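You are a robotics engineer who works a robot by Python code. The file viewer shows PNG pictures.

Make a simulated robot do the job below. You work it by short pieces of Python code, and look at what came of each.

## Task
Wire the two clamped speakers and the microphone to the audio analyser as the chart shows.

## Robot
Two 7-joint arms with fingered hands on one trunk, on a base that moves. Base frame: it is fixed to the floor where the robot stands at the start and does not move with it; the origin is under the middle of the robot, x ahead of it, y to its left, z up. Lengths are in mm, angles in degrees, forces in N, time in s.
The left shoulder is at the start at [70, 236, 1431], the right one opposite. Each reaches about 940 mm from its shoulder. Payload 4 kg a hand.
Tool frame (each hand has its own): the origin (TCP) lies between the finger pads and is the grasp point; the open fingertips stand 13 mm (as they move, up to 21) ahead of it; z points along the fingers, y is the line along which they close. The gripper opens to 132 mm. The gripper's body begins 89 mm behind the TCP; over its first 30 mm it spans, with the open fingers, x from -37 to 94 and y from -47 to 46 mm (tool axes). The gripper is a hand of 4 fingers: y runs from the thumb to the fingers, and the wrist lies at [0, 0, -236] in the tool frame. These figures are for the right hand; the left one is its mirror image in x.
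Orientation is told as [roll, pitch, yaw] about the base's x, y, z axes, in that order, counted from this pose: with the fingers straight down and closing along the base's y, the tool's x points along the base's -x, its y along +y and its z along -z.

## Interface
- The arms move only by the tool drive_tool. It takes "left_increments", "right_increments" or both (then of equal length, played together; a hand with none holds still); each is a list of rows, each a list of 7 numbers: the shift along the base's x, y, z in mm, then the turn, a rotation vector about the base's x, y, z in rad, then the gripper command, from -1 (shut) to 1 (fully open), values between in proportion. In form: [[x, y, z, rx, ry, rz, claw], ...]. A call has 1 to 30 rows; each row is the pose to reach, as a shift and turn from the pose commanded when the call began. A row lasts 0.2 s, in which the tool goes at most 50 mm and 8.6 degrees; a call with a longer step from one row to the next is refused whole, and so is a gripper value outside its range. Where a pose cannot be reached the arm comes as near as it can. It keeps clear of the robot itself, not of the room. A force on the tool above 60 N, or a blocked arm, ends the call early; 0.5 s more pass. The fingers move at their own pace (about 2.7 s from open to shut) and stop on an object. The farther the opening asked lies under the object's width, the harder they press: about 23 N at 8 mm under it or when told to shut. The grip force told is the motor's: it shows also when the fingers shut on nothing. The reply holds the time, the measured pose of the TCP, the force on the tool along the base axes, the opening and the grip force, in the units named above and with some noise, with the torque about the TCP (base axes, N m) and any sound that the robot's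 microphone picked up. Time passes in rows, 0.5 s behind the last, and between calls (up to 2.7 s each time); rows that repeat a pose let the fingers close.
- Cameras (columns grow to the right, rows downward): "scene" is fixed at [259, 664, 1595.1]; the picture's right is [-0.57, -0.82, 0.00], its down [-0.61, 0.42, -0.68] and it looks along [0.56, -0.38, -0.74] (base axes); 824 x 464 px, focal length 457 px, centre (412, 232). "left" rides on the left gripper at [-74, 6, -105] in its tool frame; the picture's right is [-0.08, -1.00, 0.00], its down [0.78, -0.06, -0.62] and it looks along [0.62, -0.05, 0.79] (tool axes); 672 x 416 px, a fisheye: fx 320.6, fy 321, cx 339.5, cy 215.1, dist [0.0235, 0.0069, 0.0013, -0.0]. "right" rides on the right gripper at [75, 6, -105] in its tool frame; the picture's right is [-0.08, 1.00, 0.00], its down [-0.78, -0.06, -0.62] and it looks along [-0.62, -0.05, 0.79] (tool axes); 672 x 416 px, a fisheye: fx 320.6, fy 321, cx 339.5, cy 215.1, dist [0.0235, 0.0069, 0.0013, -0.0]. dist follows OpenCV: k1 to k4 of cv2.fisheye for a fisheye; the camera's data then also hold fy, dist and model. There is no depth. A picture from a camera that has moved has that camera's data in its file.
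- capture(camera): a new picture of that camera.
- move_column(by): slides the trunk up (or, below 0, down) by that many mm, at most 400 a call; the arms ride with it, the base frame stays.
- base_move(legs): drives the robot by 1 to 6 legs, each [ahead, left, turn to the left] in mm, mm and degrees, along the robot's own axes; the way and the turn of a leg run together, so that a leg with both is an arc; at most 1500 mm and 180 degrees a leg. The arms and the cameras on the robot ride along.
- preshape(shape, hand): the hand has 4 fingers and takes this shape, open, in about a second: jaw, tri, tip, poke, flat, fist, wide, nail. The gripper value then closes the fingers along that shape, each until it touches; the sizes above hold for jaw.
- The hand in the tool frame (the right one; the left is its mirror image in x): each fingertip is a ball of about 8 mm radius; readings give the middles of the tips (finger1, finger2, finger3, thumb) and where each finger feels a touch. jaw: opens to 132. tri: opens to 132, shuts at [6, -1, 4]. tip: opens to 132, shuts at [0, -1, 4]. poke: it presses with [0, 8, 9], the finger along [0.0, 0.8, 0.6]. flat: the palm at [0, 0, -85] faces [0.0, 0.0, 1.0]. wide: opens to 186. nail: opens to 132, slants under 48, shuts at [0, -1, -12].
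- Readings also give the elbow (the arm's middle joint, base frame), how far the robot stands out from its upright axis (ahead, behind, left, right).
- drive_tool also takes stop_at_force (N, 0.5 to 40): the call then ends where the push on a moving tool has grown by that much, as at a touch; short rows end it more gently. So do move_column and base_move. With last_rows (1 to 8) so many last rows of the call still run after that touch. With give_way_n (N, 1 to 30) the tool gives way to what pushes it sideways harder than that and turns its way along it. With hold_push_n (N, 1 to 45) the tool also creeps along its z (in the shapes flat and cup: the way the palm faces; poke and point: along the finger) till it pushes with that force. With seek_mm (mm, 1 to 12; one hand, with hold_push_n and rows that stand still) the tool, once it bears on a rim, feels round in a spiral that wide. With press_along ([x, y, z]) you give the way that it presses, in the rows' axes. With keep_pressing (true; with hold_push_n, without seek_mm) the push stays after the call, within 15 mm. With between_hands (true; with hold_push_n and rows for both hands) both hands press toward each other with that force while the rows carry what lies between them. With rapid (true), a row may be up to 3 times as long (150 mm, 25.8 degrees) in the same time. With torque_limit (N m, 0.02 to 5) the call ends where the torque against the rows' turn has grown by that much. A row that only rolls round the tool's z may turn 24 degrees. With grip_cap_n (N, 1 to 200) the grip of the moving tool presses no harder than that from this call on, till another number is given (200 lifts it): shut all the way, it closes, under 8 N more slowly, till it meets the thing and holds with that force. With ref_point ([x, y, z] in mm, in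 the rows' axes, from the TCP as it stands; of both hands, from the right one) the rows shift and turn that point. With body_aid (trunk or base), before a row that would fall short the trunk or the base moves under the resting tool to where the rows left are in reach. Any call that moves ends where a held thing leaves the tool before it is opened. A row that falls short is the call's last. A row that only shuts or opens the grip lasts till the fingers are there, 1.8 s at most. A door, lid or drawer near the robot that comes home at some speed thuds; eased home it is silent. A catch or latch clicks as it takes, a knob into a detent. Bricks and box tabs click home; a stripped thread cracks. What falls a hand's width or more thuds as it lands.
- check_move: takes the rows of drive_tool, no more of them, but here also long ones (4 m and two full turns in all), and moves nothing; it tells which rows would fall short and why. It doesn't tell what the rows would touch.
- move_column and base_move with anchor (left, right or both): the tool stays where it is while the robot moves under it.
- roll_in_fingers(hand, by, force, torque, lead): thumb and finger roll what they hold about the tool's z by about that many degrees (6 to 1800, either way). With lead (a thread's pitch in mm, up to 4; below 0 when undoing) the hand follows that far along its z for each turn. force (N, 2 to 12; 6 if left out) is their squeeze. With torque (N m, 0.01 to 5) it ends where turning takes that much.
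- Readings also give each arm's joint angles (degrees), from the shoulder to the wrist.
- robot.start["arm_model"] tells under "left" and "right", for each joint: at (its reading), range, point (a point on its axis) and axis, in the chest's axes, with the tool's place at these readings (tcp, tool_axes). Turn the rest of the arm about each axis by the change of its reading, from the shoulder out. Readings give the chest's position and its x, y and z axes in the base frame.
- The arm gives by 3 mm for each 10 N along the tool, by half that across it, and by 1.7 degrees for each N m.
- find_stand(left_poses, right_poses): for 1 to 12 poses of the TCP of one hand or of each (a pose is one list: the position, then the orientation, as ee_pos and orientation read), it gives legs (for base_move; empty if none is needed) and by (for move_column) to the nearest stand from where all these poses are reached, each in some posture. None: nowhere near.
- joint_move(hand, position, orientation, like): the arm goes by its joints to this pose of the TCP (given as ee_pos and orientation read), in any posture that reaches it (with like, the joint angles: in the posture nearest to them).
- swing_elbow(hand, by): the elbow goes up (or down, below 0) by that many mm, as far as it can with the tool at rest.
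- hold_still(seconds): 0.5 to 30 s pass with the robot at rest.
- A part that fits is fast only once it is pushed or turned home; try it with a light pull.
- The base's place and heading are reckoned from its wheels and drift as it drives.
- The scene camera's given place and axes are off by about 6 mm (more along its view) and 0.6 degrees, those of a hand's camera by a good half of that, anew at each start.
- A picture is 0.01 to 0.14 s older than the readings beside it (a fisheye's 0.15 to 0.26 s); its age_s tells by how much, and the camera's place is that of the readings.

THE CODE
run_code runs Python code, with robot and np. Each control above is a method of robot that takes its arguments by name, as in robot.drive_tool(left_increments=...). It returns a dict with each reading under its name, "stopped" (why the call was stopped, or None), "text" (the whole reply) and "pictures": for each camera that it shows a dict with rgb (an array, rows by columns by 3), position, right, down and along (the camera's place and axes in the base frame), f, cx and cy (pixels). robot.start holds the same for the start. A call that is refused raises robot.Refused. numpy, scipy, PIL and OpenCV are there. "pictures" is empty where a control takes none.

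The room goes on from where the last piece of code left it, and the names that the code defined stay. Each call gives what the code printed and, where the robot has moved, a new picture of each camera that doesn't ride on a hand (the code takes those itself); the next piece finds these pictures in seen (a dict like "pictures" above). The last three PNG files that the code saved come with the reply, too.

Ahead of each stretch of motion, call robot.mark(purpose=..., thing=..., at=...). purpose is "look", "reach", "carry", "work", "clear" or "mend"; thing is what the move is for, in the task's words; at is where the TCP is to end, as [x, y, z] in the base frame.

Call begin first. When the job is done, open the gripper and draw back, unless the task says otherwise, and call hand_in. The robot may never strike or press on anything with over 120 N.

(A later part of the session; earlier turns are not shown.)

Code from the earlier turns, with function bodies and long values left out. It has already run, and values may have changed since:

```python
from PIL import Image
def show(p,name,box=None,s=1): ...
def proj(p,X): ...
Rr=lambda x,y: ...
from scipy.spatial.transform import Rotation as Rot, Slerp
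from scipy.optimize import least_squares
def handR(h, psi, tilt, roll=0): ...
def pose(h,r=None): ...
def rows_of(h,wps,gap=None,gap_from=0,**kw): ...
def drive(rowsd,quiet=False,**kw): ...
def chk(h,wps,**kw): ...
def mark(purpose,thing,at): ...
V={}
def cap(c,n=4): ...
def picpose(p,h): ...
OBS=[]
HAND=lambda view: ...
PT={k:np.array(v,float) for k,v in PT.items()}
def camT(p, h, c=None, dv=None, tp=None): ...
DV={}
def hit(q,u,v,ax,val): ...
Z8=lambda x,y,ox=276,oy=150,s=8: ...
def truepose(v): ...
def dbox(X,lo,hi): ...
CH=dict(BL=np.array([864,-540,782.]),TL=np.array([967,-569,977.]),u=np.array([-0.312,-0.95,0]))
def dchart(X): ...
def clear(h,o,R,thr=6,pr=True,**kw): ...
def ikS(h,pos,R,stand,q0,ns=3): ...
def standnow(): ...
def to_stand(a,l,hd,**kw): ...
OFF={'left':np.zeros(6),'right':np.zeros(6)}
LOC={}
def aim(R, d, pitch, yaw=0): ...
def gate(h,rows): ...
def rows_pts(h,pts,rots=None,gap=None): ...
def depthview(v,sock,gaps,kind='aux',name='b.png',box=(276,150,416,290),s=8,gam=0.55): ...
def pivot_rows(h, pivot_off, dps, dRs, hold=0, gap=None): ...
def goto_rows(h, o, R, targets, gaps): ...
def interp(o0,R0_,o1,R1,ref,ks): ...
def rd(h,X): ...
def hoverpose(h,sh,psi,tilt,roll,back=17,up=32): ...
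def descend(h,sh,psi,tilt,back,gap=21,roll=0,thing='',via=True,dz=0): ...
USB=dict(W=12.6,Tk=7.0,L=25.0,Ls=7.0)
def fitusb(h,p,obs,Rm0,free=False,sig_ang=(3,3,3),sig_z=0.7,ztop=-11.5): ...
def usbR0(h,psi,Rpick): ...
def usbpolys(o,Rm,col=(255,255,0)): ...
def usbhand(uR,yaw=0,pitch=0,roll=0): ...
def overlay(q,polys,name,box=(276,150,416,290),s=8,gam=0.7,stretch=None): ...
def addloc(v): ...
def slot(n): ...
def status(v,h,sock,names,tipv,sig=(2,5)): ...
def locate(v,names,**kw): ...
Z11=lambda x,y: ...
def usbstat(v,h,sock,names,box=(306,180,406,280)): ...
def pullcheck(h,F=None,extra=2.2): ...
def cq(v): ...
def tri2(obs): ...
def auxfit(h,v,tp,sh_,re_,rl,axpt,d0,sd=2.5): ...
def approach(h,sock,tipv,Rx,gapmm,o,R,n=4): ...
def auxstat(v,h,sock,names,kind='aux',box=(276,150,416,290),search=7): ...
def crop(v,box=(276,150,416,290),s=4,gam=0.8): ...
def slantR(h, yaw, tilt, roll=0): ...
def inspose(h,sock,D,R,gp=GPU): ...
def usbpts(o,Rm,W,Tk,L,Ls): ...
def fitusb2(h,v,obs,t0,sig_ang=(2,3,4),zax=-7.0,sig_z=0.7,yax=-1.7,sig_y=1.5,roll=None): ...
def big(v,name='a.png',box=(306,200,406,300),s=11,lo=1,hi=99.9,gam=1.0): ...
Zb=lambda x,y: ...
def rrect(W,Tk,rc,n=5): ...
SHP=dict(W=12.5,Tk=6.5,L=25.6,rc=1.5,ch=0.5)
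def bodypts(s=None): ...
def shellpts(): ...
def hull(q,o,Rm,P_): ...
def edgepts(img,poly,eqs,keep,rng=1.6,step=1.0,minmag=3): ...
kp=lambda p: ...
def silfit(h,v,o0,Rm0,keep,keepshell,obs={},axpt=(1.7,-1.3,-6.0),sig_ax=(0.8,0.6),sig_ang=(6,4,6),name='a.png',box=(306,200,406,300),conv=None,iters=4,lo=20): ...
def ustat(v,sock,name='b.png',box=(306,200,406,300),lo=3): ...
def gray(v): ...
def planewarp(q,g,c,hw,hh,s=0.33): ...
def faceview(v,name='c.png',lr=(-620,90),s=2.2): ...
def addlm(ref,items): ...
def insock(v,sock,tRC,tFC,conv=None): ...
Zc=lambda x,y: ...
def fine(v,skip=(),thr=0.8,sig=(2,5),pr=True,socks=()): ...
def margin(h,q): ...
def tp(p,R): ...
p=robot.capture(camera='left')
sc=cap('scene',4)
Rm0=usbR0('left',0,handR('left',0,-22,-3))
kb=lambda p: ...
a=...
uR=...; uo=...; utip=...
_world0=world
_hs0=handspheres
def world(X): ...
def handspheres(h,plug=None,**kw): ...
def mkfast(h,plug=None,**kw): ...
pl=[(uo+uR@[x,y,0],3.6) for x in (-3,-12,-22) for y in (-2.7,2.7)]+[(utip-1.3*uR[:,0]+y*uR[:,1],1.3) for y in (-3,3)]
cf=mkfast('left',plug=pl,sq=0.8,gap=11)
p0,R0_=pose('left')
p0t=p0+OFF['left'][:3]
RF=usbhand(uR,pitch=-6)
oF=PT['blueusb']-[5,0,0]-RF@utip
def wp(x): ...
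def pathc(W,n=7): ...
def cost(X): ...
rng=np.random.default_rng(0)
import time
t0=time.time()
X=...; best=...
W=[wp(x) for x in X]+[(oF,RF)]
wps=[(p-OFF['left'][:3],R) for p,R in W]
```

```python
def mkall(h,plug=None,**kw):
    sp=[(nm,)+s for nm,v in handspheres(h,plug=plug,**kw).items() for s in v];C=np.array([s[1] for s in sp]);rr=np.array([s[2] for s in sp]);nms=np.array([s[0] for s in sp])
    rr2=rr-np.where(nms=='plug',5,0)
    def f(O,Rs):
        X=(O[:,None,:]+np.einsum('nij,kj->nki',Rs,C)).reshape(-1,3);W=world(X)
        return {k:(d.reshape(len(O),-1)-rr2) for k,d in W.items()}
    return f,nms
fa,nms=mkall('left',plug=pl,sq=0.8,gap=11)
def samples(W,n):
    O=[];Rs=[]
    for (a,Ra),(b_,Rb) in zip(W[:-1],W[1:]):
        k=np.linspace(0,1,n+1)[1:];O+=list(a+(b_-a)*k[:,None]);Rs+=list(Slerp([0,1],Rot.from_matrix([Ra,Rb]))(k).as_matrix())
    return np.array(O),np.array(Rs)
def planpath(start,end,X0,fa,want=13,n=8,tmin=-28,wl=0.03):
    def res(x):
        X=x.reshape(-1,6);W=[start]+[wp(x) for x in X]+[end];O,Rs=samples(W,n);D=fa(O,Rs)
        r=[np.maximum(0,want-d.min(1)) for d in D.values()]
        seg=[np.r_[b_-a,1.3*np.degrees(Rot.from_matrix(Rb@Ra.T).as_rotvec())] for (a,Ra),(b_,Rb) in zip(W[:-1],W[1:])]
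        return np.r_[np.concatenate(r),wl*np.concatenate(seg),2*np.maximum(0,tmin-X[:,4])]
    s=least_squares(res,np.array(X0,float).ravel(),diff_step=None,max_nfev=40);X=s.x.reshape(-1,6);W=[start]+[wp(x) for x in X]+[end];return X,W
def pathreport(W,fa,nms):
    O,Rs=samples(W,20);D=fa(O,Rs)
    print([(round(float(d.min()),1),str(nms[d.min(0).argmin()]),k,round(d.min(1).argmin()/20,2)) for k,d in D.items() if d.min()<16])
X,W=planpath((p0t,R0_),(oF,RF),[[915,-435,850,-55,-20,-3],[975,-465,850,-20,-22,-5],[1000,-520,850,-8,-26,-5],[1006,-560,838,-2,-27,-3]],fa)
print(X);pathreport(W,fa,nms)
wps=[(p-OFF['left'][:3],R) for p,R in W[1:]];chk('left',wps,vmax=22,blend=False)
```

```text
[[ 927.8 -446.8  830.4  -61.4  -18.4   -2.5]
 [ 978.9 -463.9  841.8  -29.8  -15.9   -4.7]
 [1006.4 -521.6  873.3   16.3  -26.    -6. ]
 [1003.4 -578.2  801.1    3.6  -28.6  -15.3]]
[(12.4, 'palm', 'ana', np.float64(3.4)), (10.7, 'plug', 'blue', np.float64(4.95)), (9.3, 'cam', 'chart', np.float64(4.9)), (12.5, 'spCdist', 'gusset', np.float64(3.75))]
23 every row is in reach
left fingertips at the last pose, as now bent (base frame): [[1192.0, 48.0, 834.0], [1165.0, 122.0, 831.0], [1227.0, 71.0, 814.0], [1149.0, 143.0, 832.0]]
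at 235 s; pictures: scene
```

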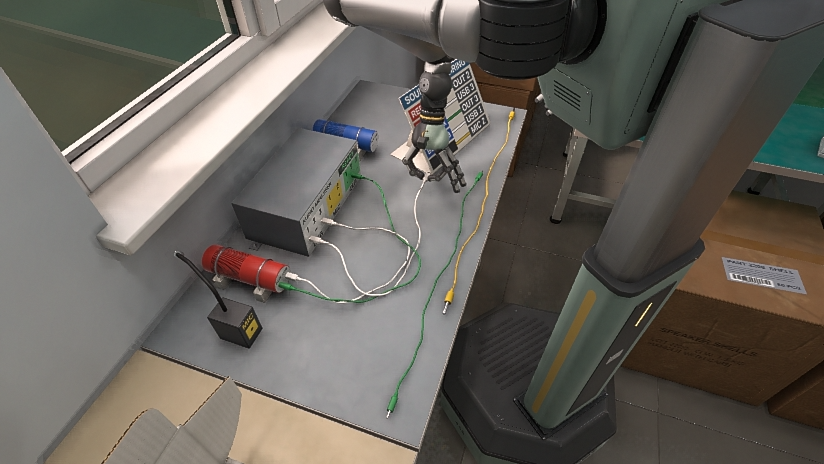

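```python
X2=X.copy();X2[3]=[1006,-566,836,4,-28,-6]
W=[(p0t,R0_)]+[wp(x) for x in X2]+[(oF,RF)];pathreport(W,fa,nms)
mark('carry','white USB plug to BLUE USB',rd('left',oF))
wps=[(p-OFF['left'][:3],R) for p,R in W[1:4]]
rows=rows_of('left',wps,vmax=22,blend=False);rows+=[rows[-1]]*2;print(len(rows));gate('left',rows)
r=drive({'left':rows});print(r['left_fingertips'])
V['l86']=cap('left',20);show(V['l86'],'a.png',s=2);Image.fromarray(crop('l86',s=8)).save('b.png')
```

```text
[(14.8, 'thumb', 'ana', np.float64(2.15)), (10.7, 'plug', 'blue', np.float64(4.95)), (2.4, 'cam', 'chart', np.float64(3.8)), (12.4, 'spCdist', 'gusset', np.float64(3.9))]
19
left t 238.9 pos [1007.1 -518.9  872. ] F [-0.3  0.8  0.9] M [-1. -6. -2.] gap 5.8 grip 3.0 q [  78.   46. -102.   80.  -62.   21.   90.] elb [1011. -215. 1270.]
  | left_touch: [-, [3.4, 5.3, -2.6], -, [0.5, -7.6, -2.8]]
  | left joints allow a turn about the tool's z of: [280.0, -90.0]
[[-22.8, 90.5, -3.6], [0.2, 10.8, -9.3], [23.6, 89.4, -3.3], [0.1, -15.2, -12.0]]
at 239 s; pictures: scene, a.png, b.png
```

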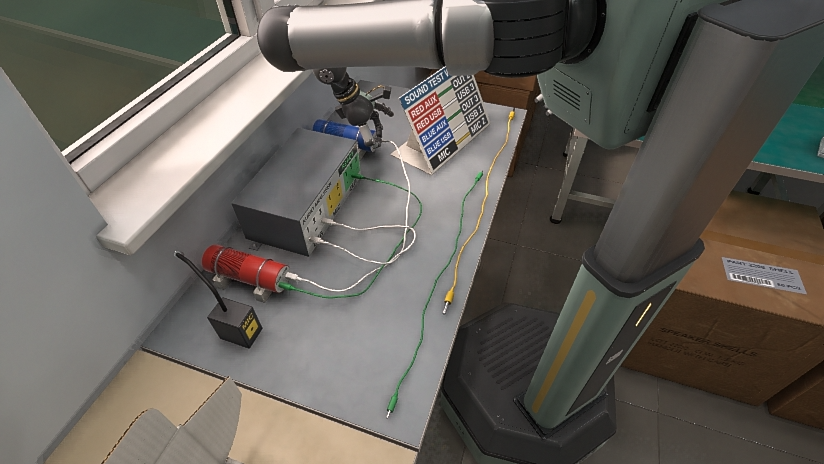

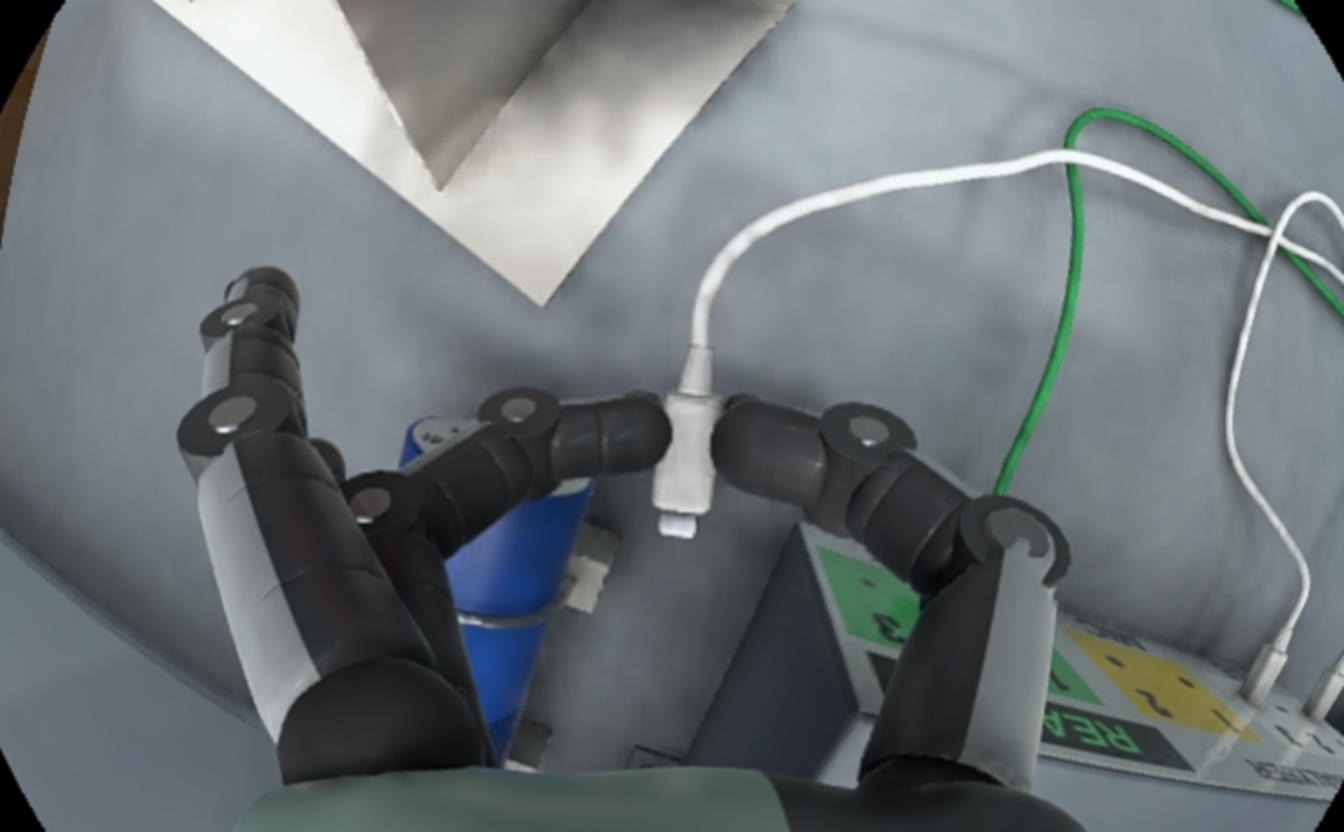

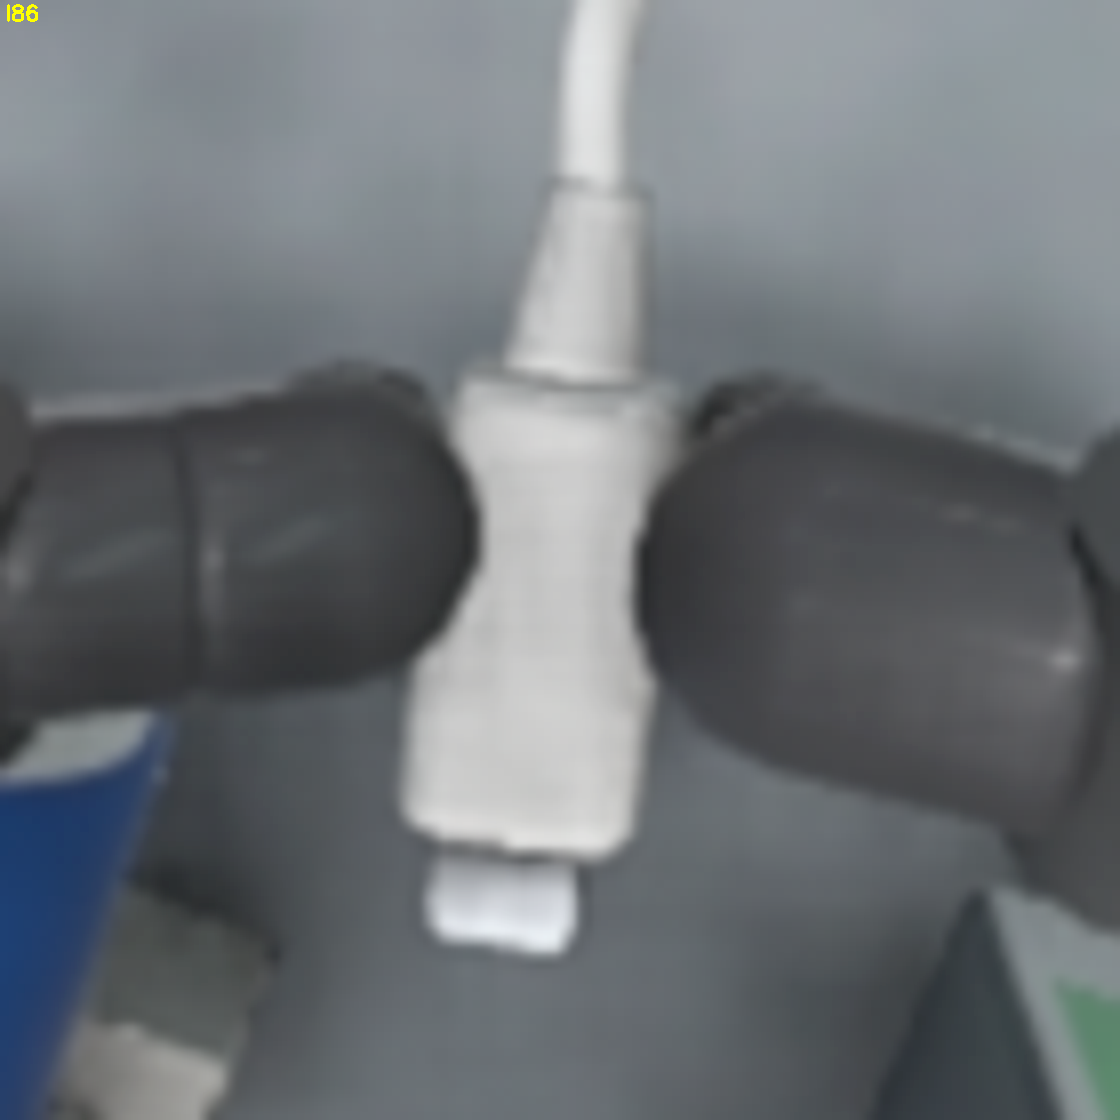

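```python
o,R=locate('l86',['mic2','mic1','out3'],sig=(3,6));q=camT(V['l86'],'left',dv=DV['l86'])
print('foot',hit(q,*Rr(543,306),2,783.8),PT['foot'],'gusset',hit(q,*Rr(442,190),2,784))
SHP['L']=25.2
uo,uR,utip=silfit('left','l86',uo+[0,0,2],uR,kb,lambda p:True,dict(tRC=(568,398),relTop=(595,190)),axpt=(1.0,-1.2,-3.7),conv=Z8,name='a.png',lo=3,box=(306,185,406,285),sig_ang=(4,4,4),sig_ax=(1,1.2))
print(utip)
pl=[(uo+uR@[x,y,0],3.6) for x in (-3,-12,-22) for y in (-2.7,2.7)]+[(utip-1.3*uR[:,0]+y*uR[:,1],1.3) for y in (-3,3)]
cf=mkfast('left',plug=pl,sq=0.55,gap=11);fa,nms=mkall('left',plug=pl,sq=0.55,gap=11)
for so,pt in ((-7.2,0),(0,0),(1.5,-3),(4,-6),(4,-8)):
    Rx=usbhand(uR,pitch=pt);ox=PT['blueusb']-[so,0,0]-Rx@utip;print(so,pt,round(np.degrees(np.arcsin(Rx[0,2])),1),cf(ox,Rx,skip=('blue',)));clear('left',ox,Rx,sq=0.55,thr=5)
```

```text
dv [-1.1 -4.5 -0.1  1.   0.1 -7.1] {'mic2': 0.1, 'mic1': 0.1, 'out3': 0.0}
foot [1003.  -581.1  783.8] [1001.7 -578.9  783.8] gusset [ 974.5 -632.4  784. ]
shoulder [20.4 -0.3 -9.9] tilt -19.4 yaw 3.1 roll -4.6 bias -0.27 n 35 39 last res [-0.1  0.6  0.6  0.2 -0.3 -0.5  0.4  0.1  0.5 -0.7]
[ 27.2   0.1 -12.3]
-7.2 0 -19.4 (8.0, 'cam', 'chart')
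   clear: []
0 0 -19.4 (2.0, 'cam', 'chart')
   clear: [(2.0, 'cam', 'chart')]
1.5 -3 -22.4 (5.1, 'cam', 'chart')
   clear: []
4 -6 -25.4 (7.9, 'cam', 'chart')
   clear: []
4 -8 -27.4 (11.7, 'cam', 'chart')
   clear: []
at 239 s; pictures: a.png
```

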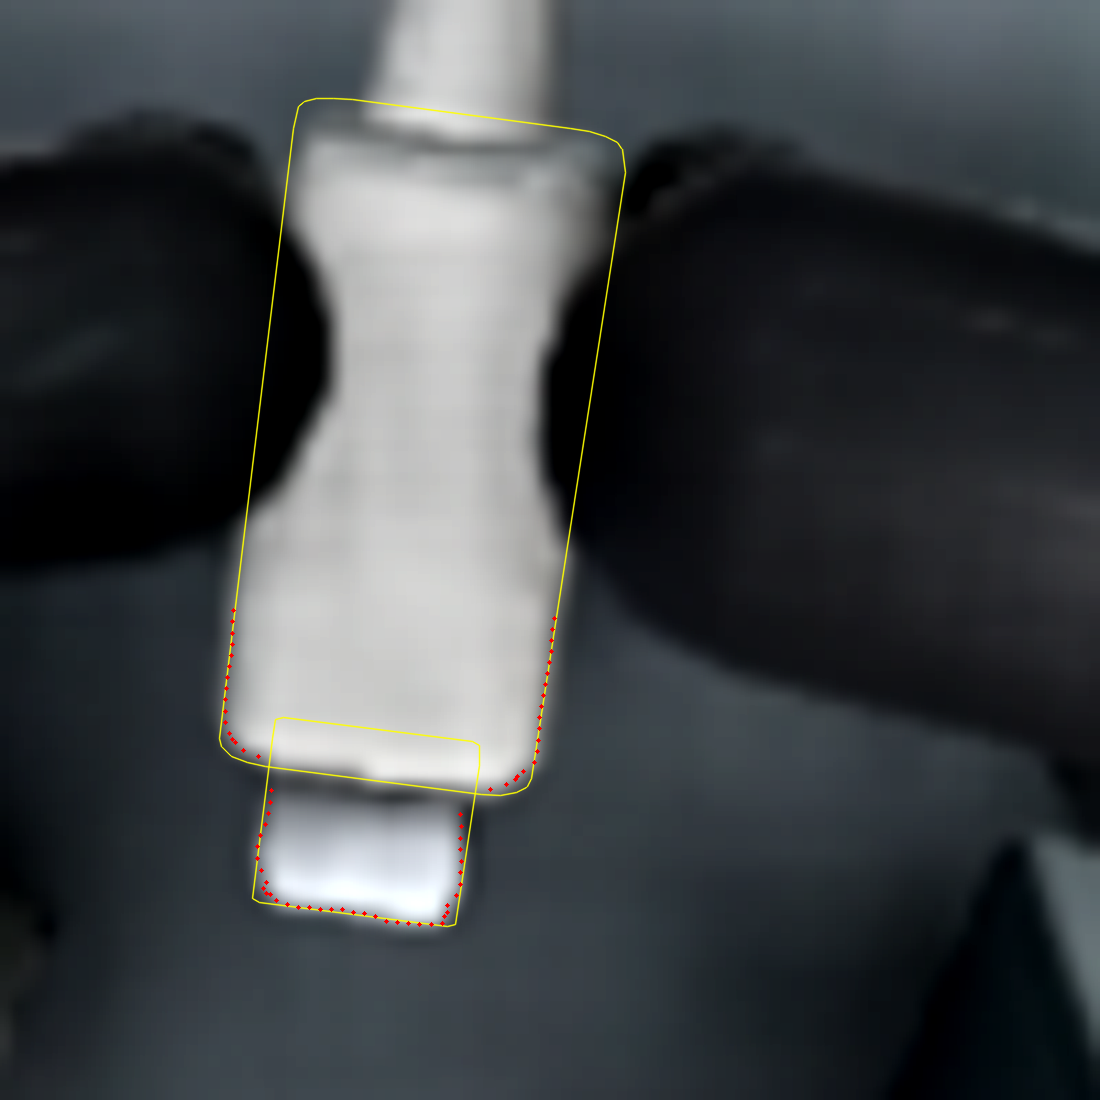

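```python
OFF['left']=np.array([-0.6,-4.5,-0.4,0,0,-5.5])
o,R=truepose('l86');RF=usbhand(uR,pitch=-7);oF=PT['blueusb']-[4.5,0,0]-RF@utip
X,W=planpath((o,R),(oF,RF),[[1004,-545,850,12,-28,-8],[1004,-570,828,6,-29,-8]],fa,want=10.5,tmin=-30,wl=0.12)
print(X,oF);pathreport(W,fa,nms)
p0,R0_=pose('left');dR=R0_@R.T
wps=[(p-o+p0,dR@Rx) for p,Rx in W[1:]]
rows=rows_of('left',wps,vmax=10,wmax=4,blend=False);rows+=[rows[-1]]*2;print(len(rows));gate('left',rows)
ok=min(d.min() for d in fa(*samples(W,20)).values())>6.5;print(ok)
if ok:
    r=drive({'left':rows});print(r['left_fingertips'])
    V['l87']=cap('left',30);show(V['l87'],'a.png',s=2);big('l87','b.png',box=(296,195,396,295),lo=3)
```

```text
[[1006.7 -541.2  851.4   10.9  -29.3   -5.9]
 [1008.3 -561.   832.1    5.7  -30.1   -5.4]] [1008.6 -583.2  824.7]
[(15.3, 'thumb', 'ana', np.float64(0.85)), (10.2, 'plug', 'blue', np.float64(2.95)), (9.2, 'cam', 'chart', np.float64(2.95))]
13
True
left t 241.8 pos [1011.4 -578.9  825. ] F [-0.5 -0.5  1.2] M [-3.  4. -4.] gap 5.7 grip 3.1 q [  77.   22. -113.   50.  -65.   34.   73.] elb [ 981. -351. 1249.]
  | left_touch: [-, [3.4, 4.2, -3.0], -, [-0.2, -8.0, -3.0]]
  | left joints allow a turn about the tool's z of: [270.0, -110.0]
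[[-22.8, 90.5, -3.6], [0.2, 10.8, -9.3], [23.6, 89.4, -3.3], [0.1, -15.2, -12.0]]
at 242 s; pictures: scene, a.png, b.png
```

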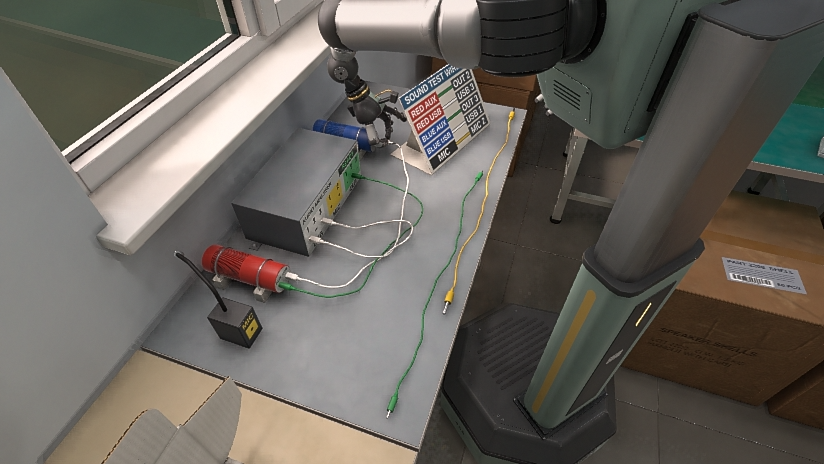

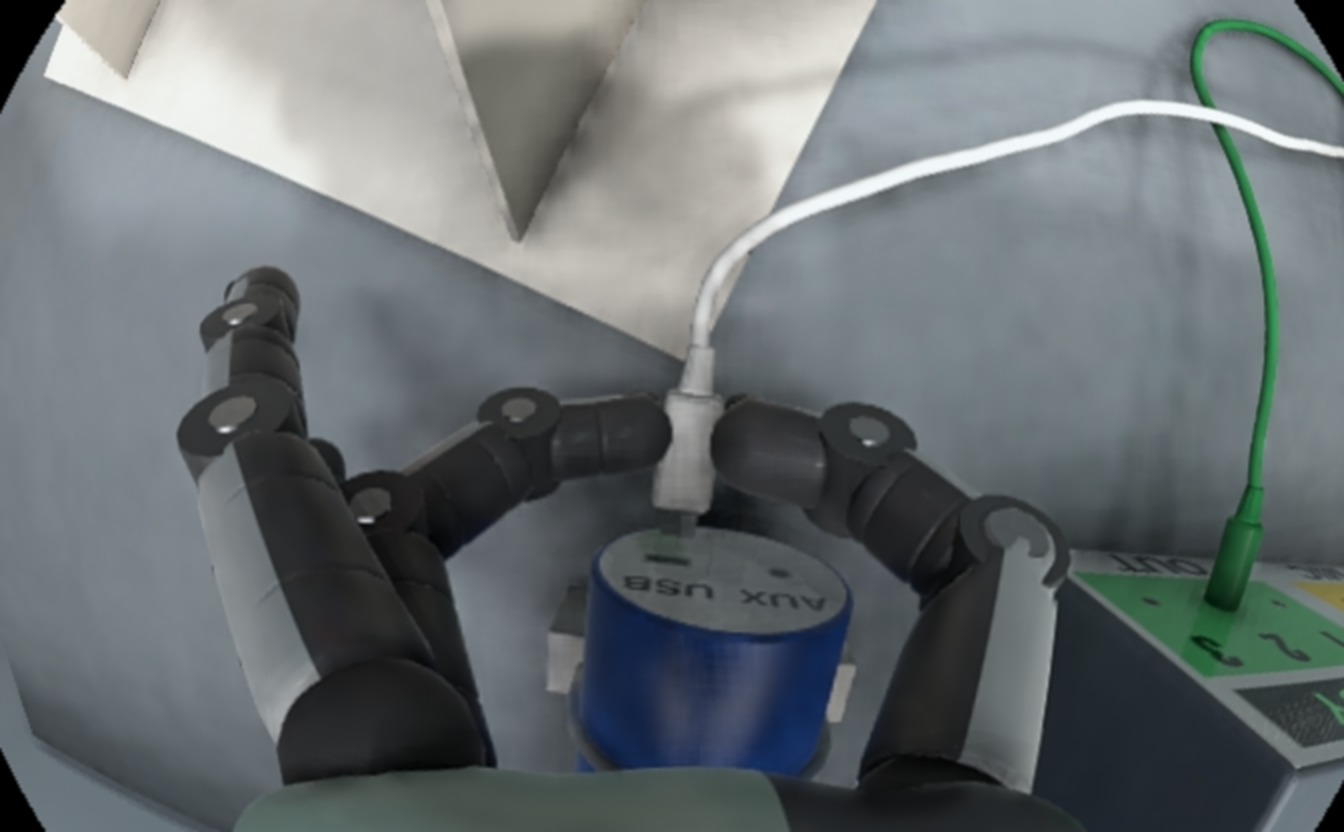

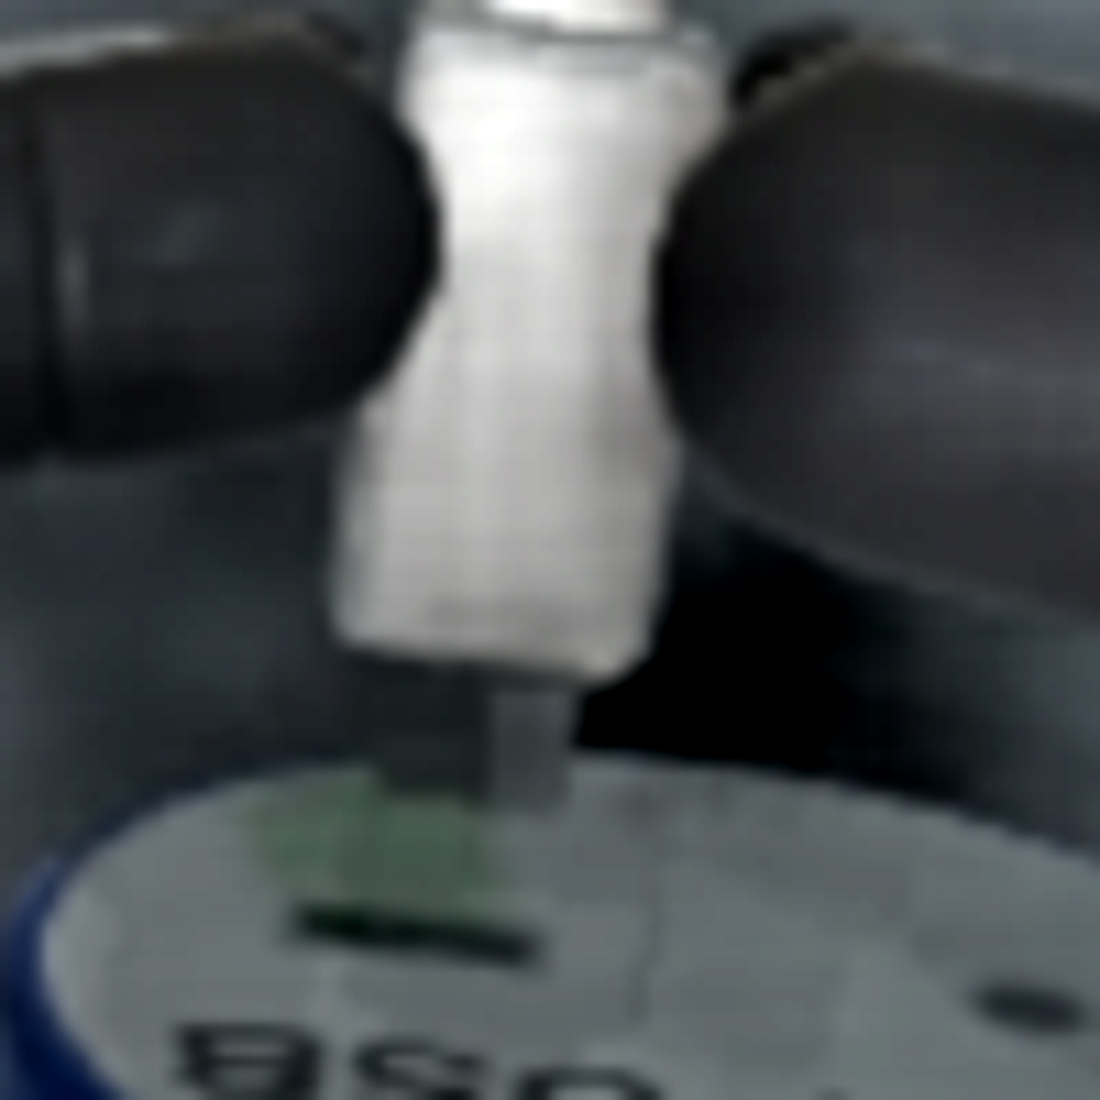

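```python
o,R=locate('l87',['blueaux','blueusb','out3','out1'],sig=(2,4));q=camT(V['l87'],'left',dv=DV['l87'])
print('gusset',hit(q,*Rr(519,240),2,784))
bx=(296,195,396,295);Zd=lambda x,y:Z8(x,y,296,195,11)
b=silfit('left','l87',uo,uR,kb,lambda p:True,dict(tRC=(568,398),relTop=(600,190)),axpt=(1.0,-1.2,-3.7),conv=Z8,name='a.png',lo=3,box=bx,sig_ang=(4,3,4),sig_ax=(1,1.2));print(b[2])
ustat('l87','blueusb',box=bx);faceview('l87',lr=(-640,-330),s=4)
```

```text
dv [-1.5 -3.1 -2.3 -0.6  0.2 -4.9] {'blueaux': 2.8, 'blueusb': 1.3, 'out3': 0.4, 'out1': 0.3}
gusset [ 975.7 -632.5  784. ]
shoulder [20.4 -0.3 -9.9] tilt -19.4 yaw 3.2 roll -6.0 bias -0.06 n 34 30 last res [-0.2  0.5  0.4  0.  -0.  -0.1  0.5  0.   0.3 -0.7]
[ 27.2   0.1 -12.3]
socket-tip [ 4.4 -1.5  2. ] rpy [-0.2  6.8 -0.1]
at 242 s; pictures: a.png, b.png, c.png
```

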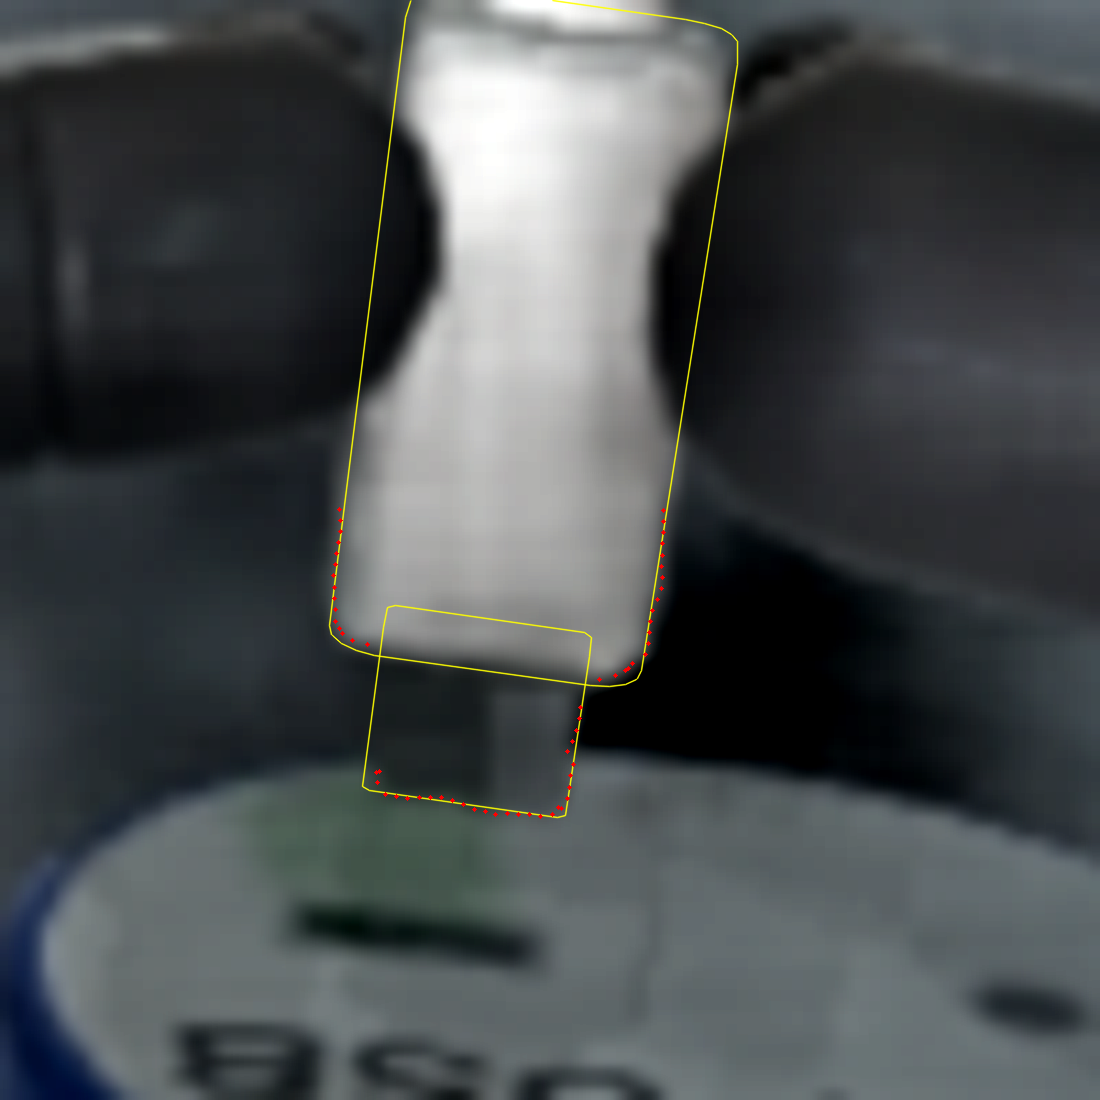

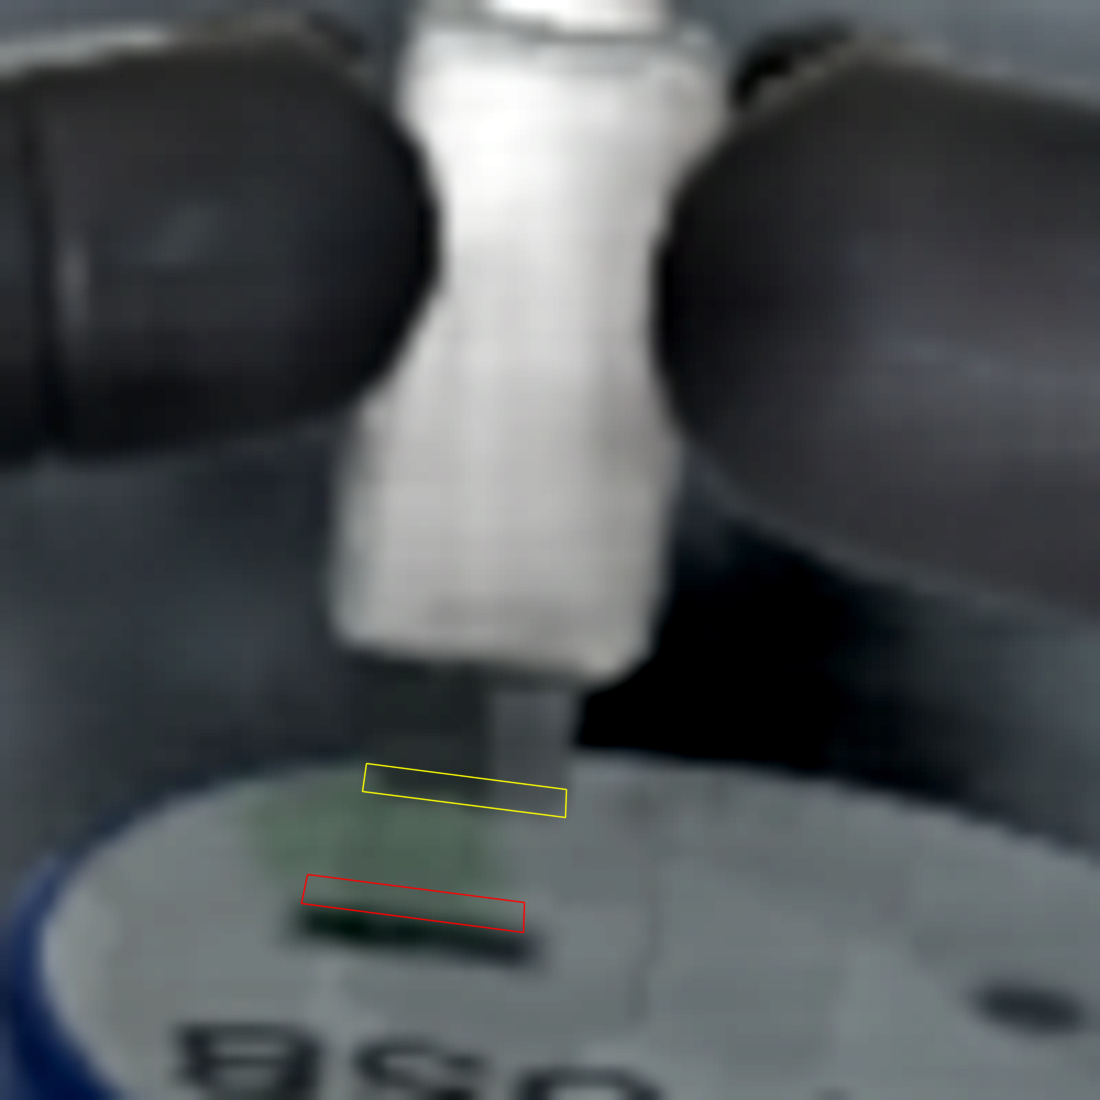

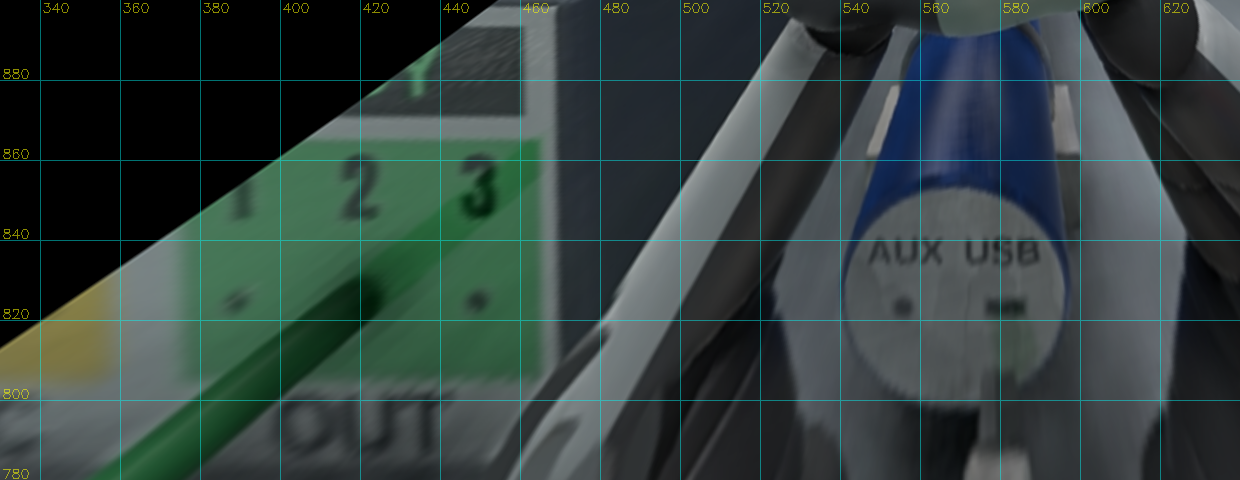

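```python
obs={v:dict(LOC[v]) for v in ('l80','l86','l87')}
obs['l87']['blueusb']=np.array(Zd(417,934));obs['l87']['blueaux']=np.array(Zd(1029,1005))
obs['l86']['gus']=np.array(Rr(442,190));obs['l87']['gus']=np.array(Rr(519,240));obs['l86']['foot']=np.array(Rr(543,306))
old={o[0]:{} for o in OBS if o[1].startswith('blue')}
for o_ in OBS:
    if o_[1].startswith('blue'): old[o_[0]][o_[1]]=np.array(o_[2:4])
print(list(old))
vs=list(obs);TP={v:picpose(V[v],'left') for v in vs}
def un(x):
    P_=dict(PT);P_['blueaux']=x[:3];P_['blueusb']=x[:3]+[0,-25.85,0];P_['gus']=np.r_[x[3:5],784];P_['foot']=np.r_[x[5:7],783.8];return P_,x[7:].reshape(-1,6)
def f(x):
    P_,D=un(x);r=[]
    for v,d in zip(vs,D):
        q=camT(V[v],'left',dv=d,tp=TP[v]);r+=[(proj(q,P_[n])-uv)/(0.25 if n not in('gus','foot') else 0.7) for n,uv in obs[v].items()]
        r+=[(d[:3]-D[:,:3].mean(0))/0.8,(d[3:]-[0,0,-5.5])/2.5]
    for v in old:
        q=camT(V[v],HAND(v),dv=DV[v]);r+=[(proj(q,P_[n])-uv)/0.8 for n,uv in old[v].items()]
    r.append([(x[2]-823.0)/0.4,(D[:,2].mean()+0.6)/0.7]);return np.concatenate(r)
s=least_squares(f,np.r_[PT['blueaux'],975,-632,1002,-580,np.concatenate([DV[v] for v in vs])],loss='soft_l1');P_,D=un(s.x)
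print(P_['blueaux'],P_['gus'],P_['foot'],D)
for v,d in zip(vs,D):
    q=camT(V[v],'left',dv=d,tp=TP[v]);print(v,{n:round(float(np.linalg.norm(proj(q,P_[n])-uv)),1) for n,uv in obs[v].items()})
for v in old:
    q=camT(V[v],HAND(v),dv=DV[v]);print(v,{n:round(float(np.linalg.norm(proj(q,P_[n])-uv)),1) for n,uv in old[v].items()})
```

```text
['l13', 'l21', 'l22', 'l16', 'l17', 'l28', 'l24', 'l25']
[1043.9 -556.7  822.9] [ 974.6 -633.6  784. ] [1003.1 -581.4  783.8] [[-0.1 -3.6 -0.6  1.5 -0.2 -6.6]
 [-1.2 -4.6  0.3 -0.2 -0.  -7. ]
 [-2.4 -4.3 -1.4  0.2  0.1 -7.9]]
l80 {'mic2': 0.1, 'mic1': 0.2, 'out1': 0.1, 'out3': 0.0, 'blueaux': 0.1, 'blueusb': 0.1}
l86 {'mic2': 0.1, 'mic1': 0.1, 'out3': 0.1, 'gus': 0.8, 'foot': 0.0}
l87 {'blueaux': 0.2, 'blueusb': 0.2, 'out3': 0.1, 'out1': 0.1, 'gus': 0.4}
l13 {'blueaux': 0.4, 'blueusb': 0.4}
l21 {'blueusb': 0.2}
l22 {'blueusb': 0.1}
l16 {'blueaux': 0.2, 'blueusb': 0.6}
l17 {'blueaux': 0.3, 'blueusb': 0.4}
l28 {'blueaux': 0.5, 'blueusb': 0.2}
l24 {'blueusb': 0.1}
l25 {'blueusb': 0.2}
at 242 s; pictures: none, as the robot has not moved
```

```python
for n in ('blueaux','blueusb','gus','foot'): PT[n]=P_[n].copy()
DV['l87']=D[2];OFF['left']=np.array([-1.8,-4.3,-1.0,0,0,-7.0])
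addlm('l87',[('btxtA',1043.9,-557,837,11,5),('btxtU',1043.9,-581,837,11,5),('bauxs',1043.9,-556.7,822.9,6,6),('o3n',1044.4,-449.6,853,7,10),('o3s',1044.4,-449.6,824.6,6,6),('o1s',1044.4,-389.3,824.6,6,6),('o2n',1044.4,-419.5,853,7,10),('disp',1044.4,-458,871,8,9)])
uR=b[1]@Rot.from_euler('x',-0.6,degrees=True).as_matrix();uo=b[0];utip=b[2]
o,R=ustat('l87','blueusb',box=bx)
Rx=usbhand(uR,pitch=-3.5);rv=Rot.from_matrix(Rx@R.T).as_rotvec();e=PT['blueusb']-(o+R@utip);print(e,np.degrees(rv))
d=e+[-1.2,0,0.2];print(cf(PT['blueusb']-[1.2,0,0]-Rx@utip,Rx,skip=('blue',)))
mark('work','white USB plug into BLUE USB',rd('left',PT['blueusb']-Rx@uo))
rows=pivot_rows('left',R@utip,[d*[a_,k,k] for a_,k in ((0.25,0.5),(0.55,1),(0.8,1),(1,1))],[rv*k for k in (0.3,0.7,1,1)],hold=3);gate('left',rows)
r=drive({'left':rows},stop_at_force=1.8)
V['l88']=cap('left',40);o,R=fine('l88');ustat('l88','blueusb',box=bx);big('l88',box=bx,lo=1,hi=85)
```

```text
socket-tip [ 6.4 -1.3  0.5] rpy [ 0.7  6.8 -0.4]
[ 6.4 -1.3  0.5] [-0.7 -3.3  0.5]
(7.1, 'cam', 'chart')
left t 243.5 pos [1017.7 -580.3  824.5] F [-0.8 -0.  -0.7] M [2. 1. 0.] gap 5.9 grip 3.5 q [  77.   25. -111.   55.  -63.   28.   75.] elb [ 987. -334. 1249.]
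  | left_touch: [-, [3.1, 5.6, -2.4], -, [-0.6, -7.9, -3.2]]
  | left joints allow a turn about the tool's z of: [270.0, -110.0]
l88 dv [-2.5 -5.3 -0.5 -1.8 -2.6 -9.6] {'btxtA': 0.2, 'btxtU': 0.0, 'bauxs': 0.1, 'o3n': 0.1, 'o3s': 0.1, 'o1s': 0.2, 'o2n': 0.2, 'disp': 0.1}
socket-tip [ 1.  -0.1 -1.6] rpy [-0.2  3.6 -0.1]
at 244 s; pictures: scene, b.png, a.png
```

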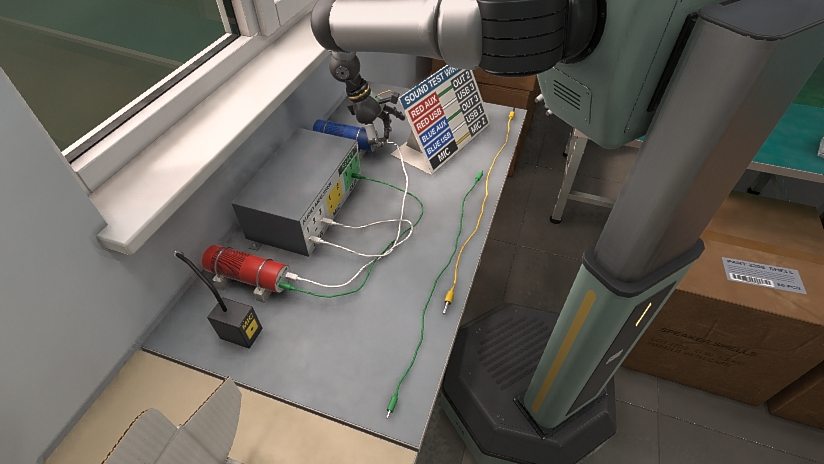

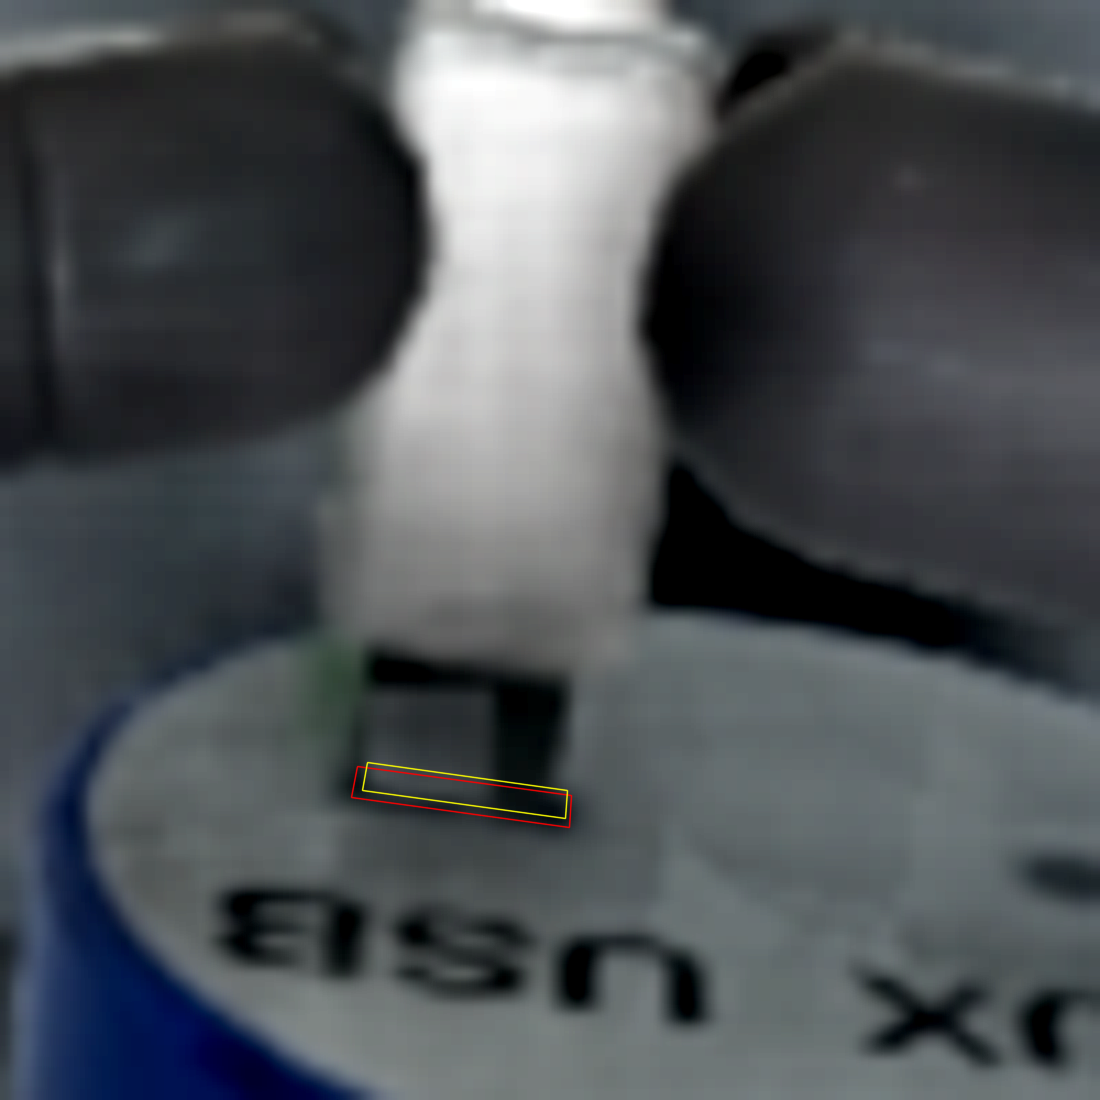

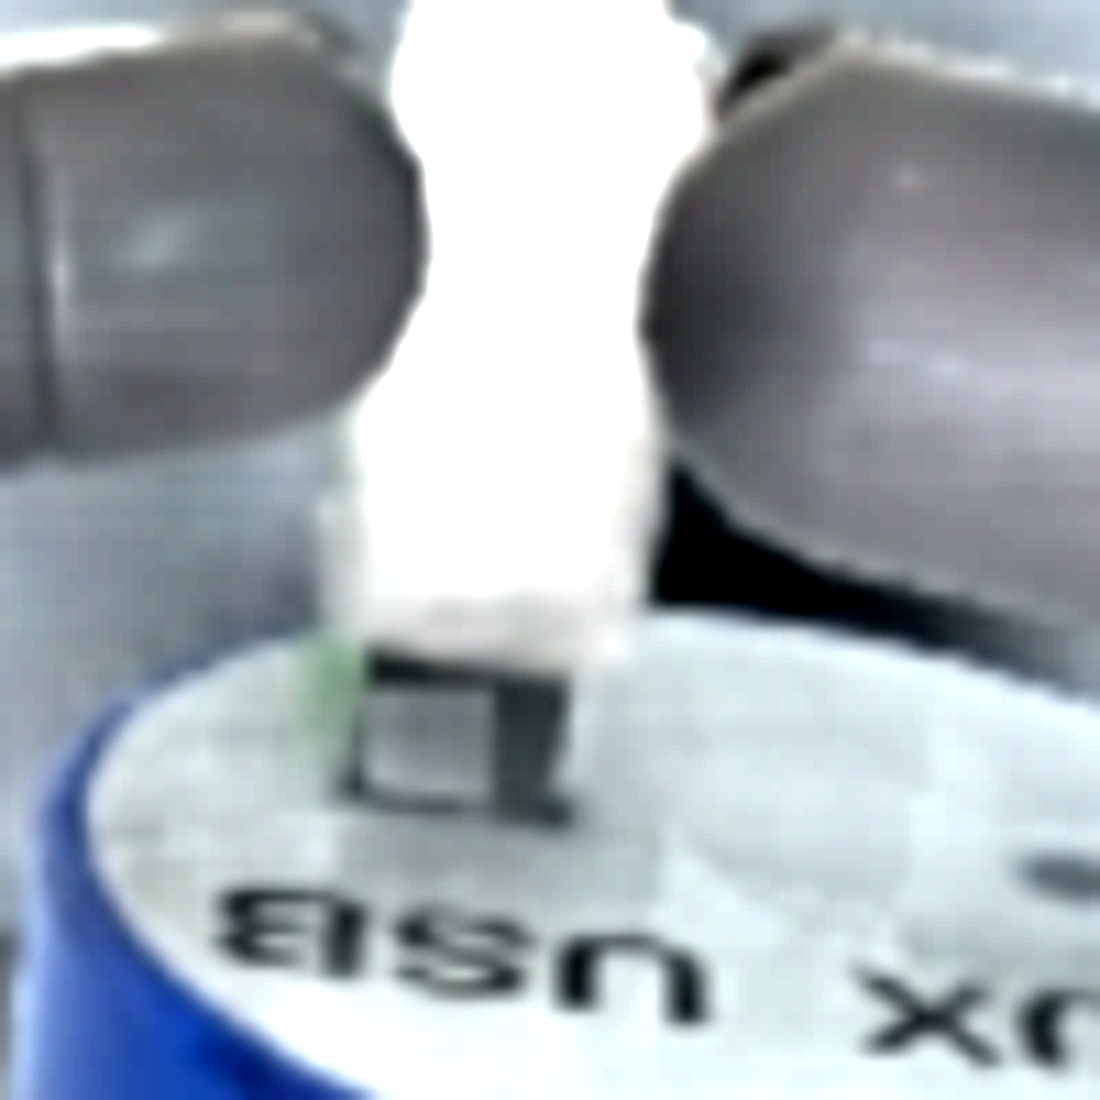

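```python
pts=[(0.5*k,0,-min(0.4,0.2*k)) for k in range(1,8)];pts+=[pts[-1]]*2
r=drive({'left':rows_pts('left',pts)},stop_at_force=2.0)
V['l89']=cap('left',40);o,R=fine('l89');ustat('l89','blueusb',box=bx);big('l89',box=bx,lo=1,hi=88)
```

```text
left t 245.5 pos [1018.9 -580.5  823.5] F [-1.3  0.4 -0.3] M [1. 2. 4.] gap 5.9 grip 3.2 q [  77.   24. -111.   53.  -63.   29.   75.] elb [ 988. -339. 1248.]
  | left_touch: [-, [3.8, 4.8, -3.1], -, [0.5, -8.4, -3.4]]
  | left joints allow a turn about the tool's z of: [270.0, -110.0]
l89 dv [ -1.9  -3.6   0.5  -1.5  -3.5 -10.7] {'btxtA': 0.1, 'bauxs': 0.1, 'o3n': 0.2, 'o3s': 0.2, 'o1s': 0.0, 'disp': 0.1}
socket-tip [-2.4  0.3 -0.9] rpy [-0.2  3.6 -0.1]
at 246 s; pictures: scene, b.png, a.png
```

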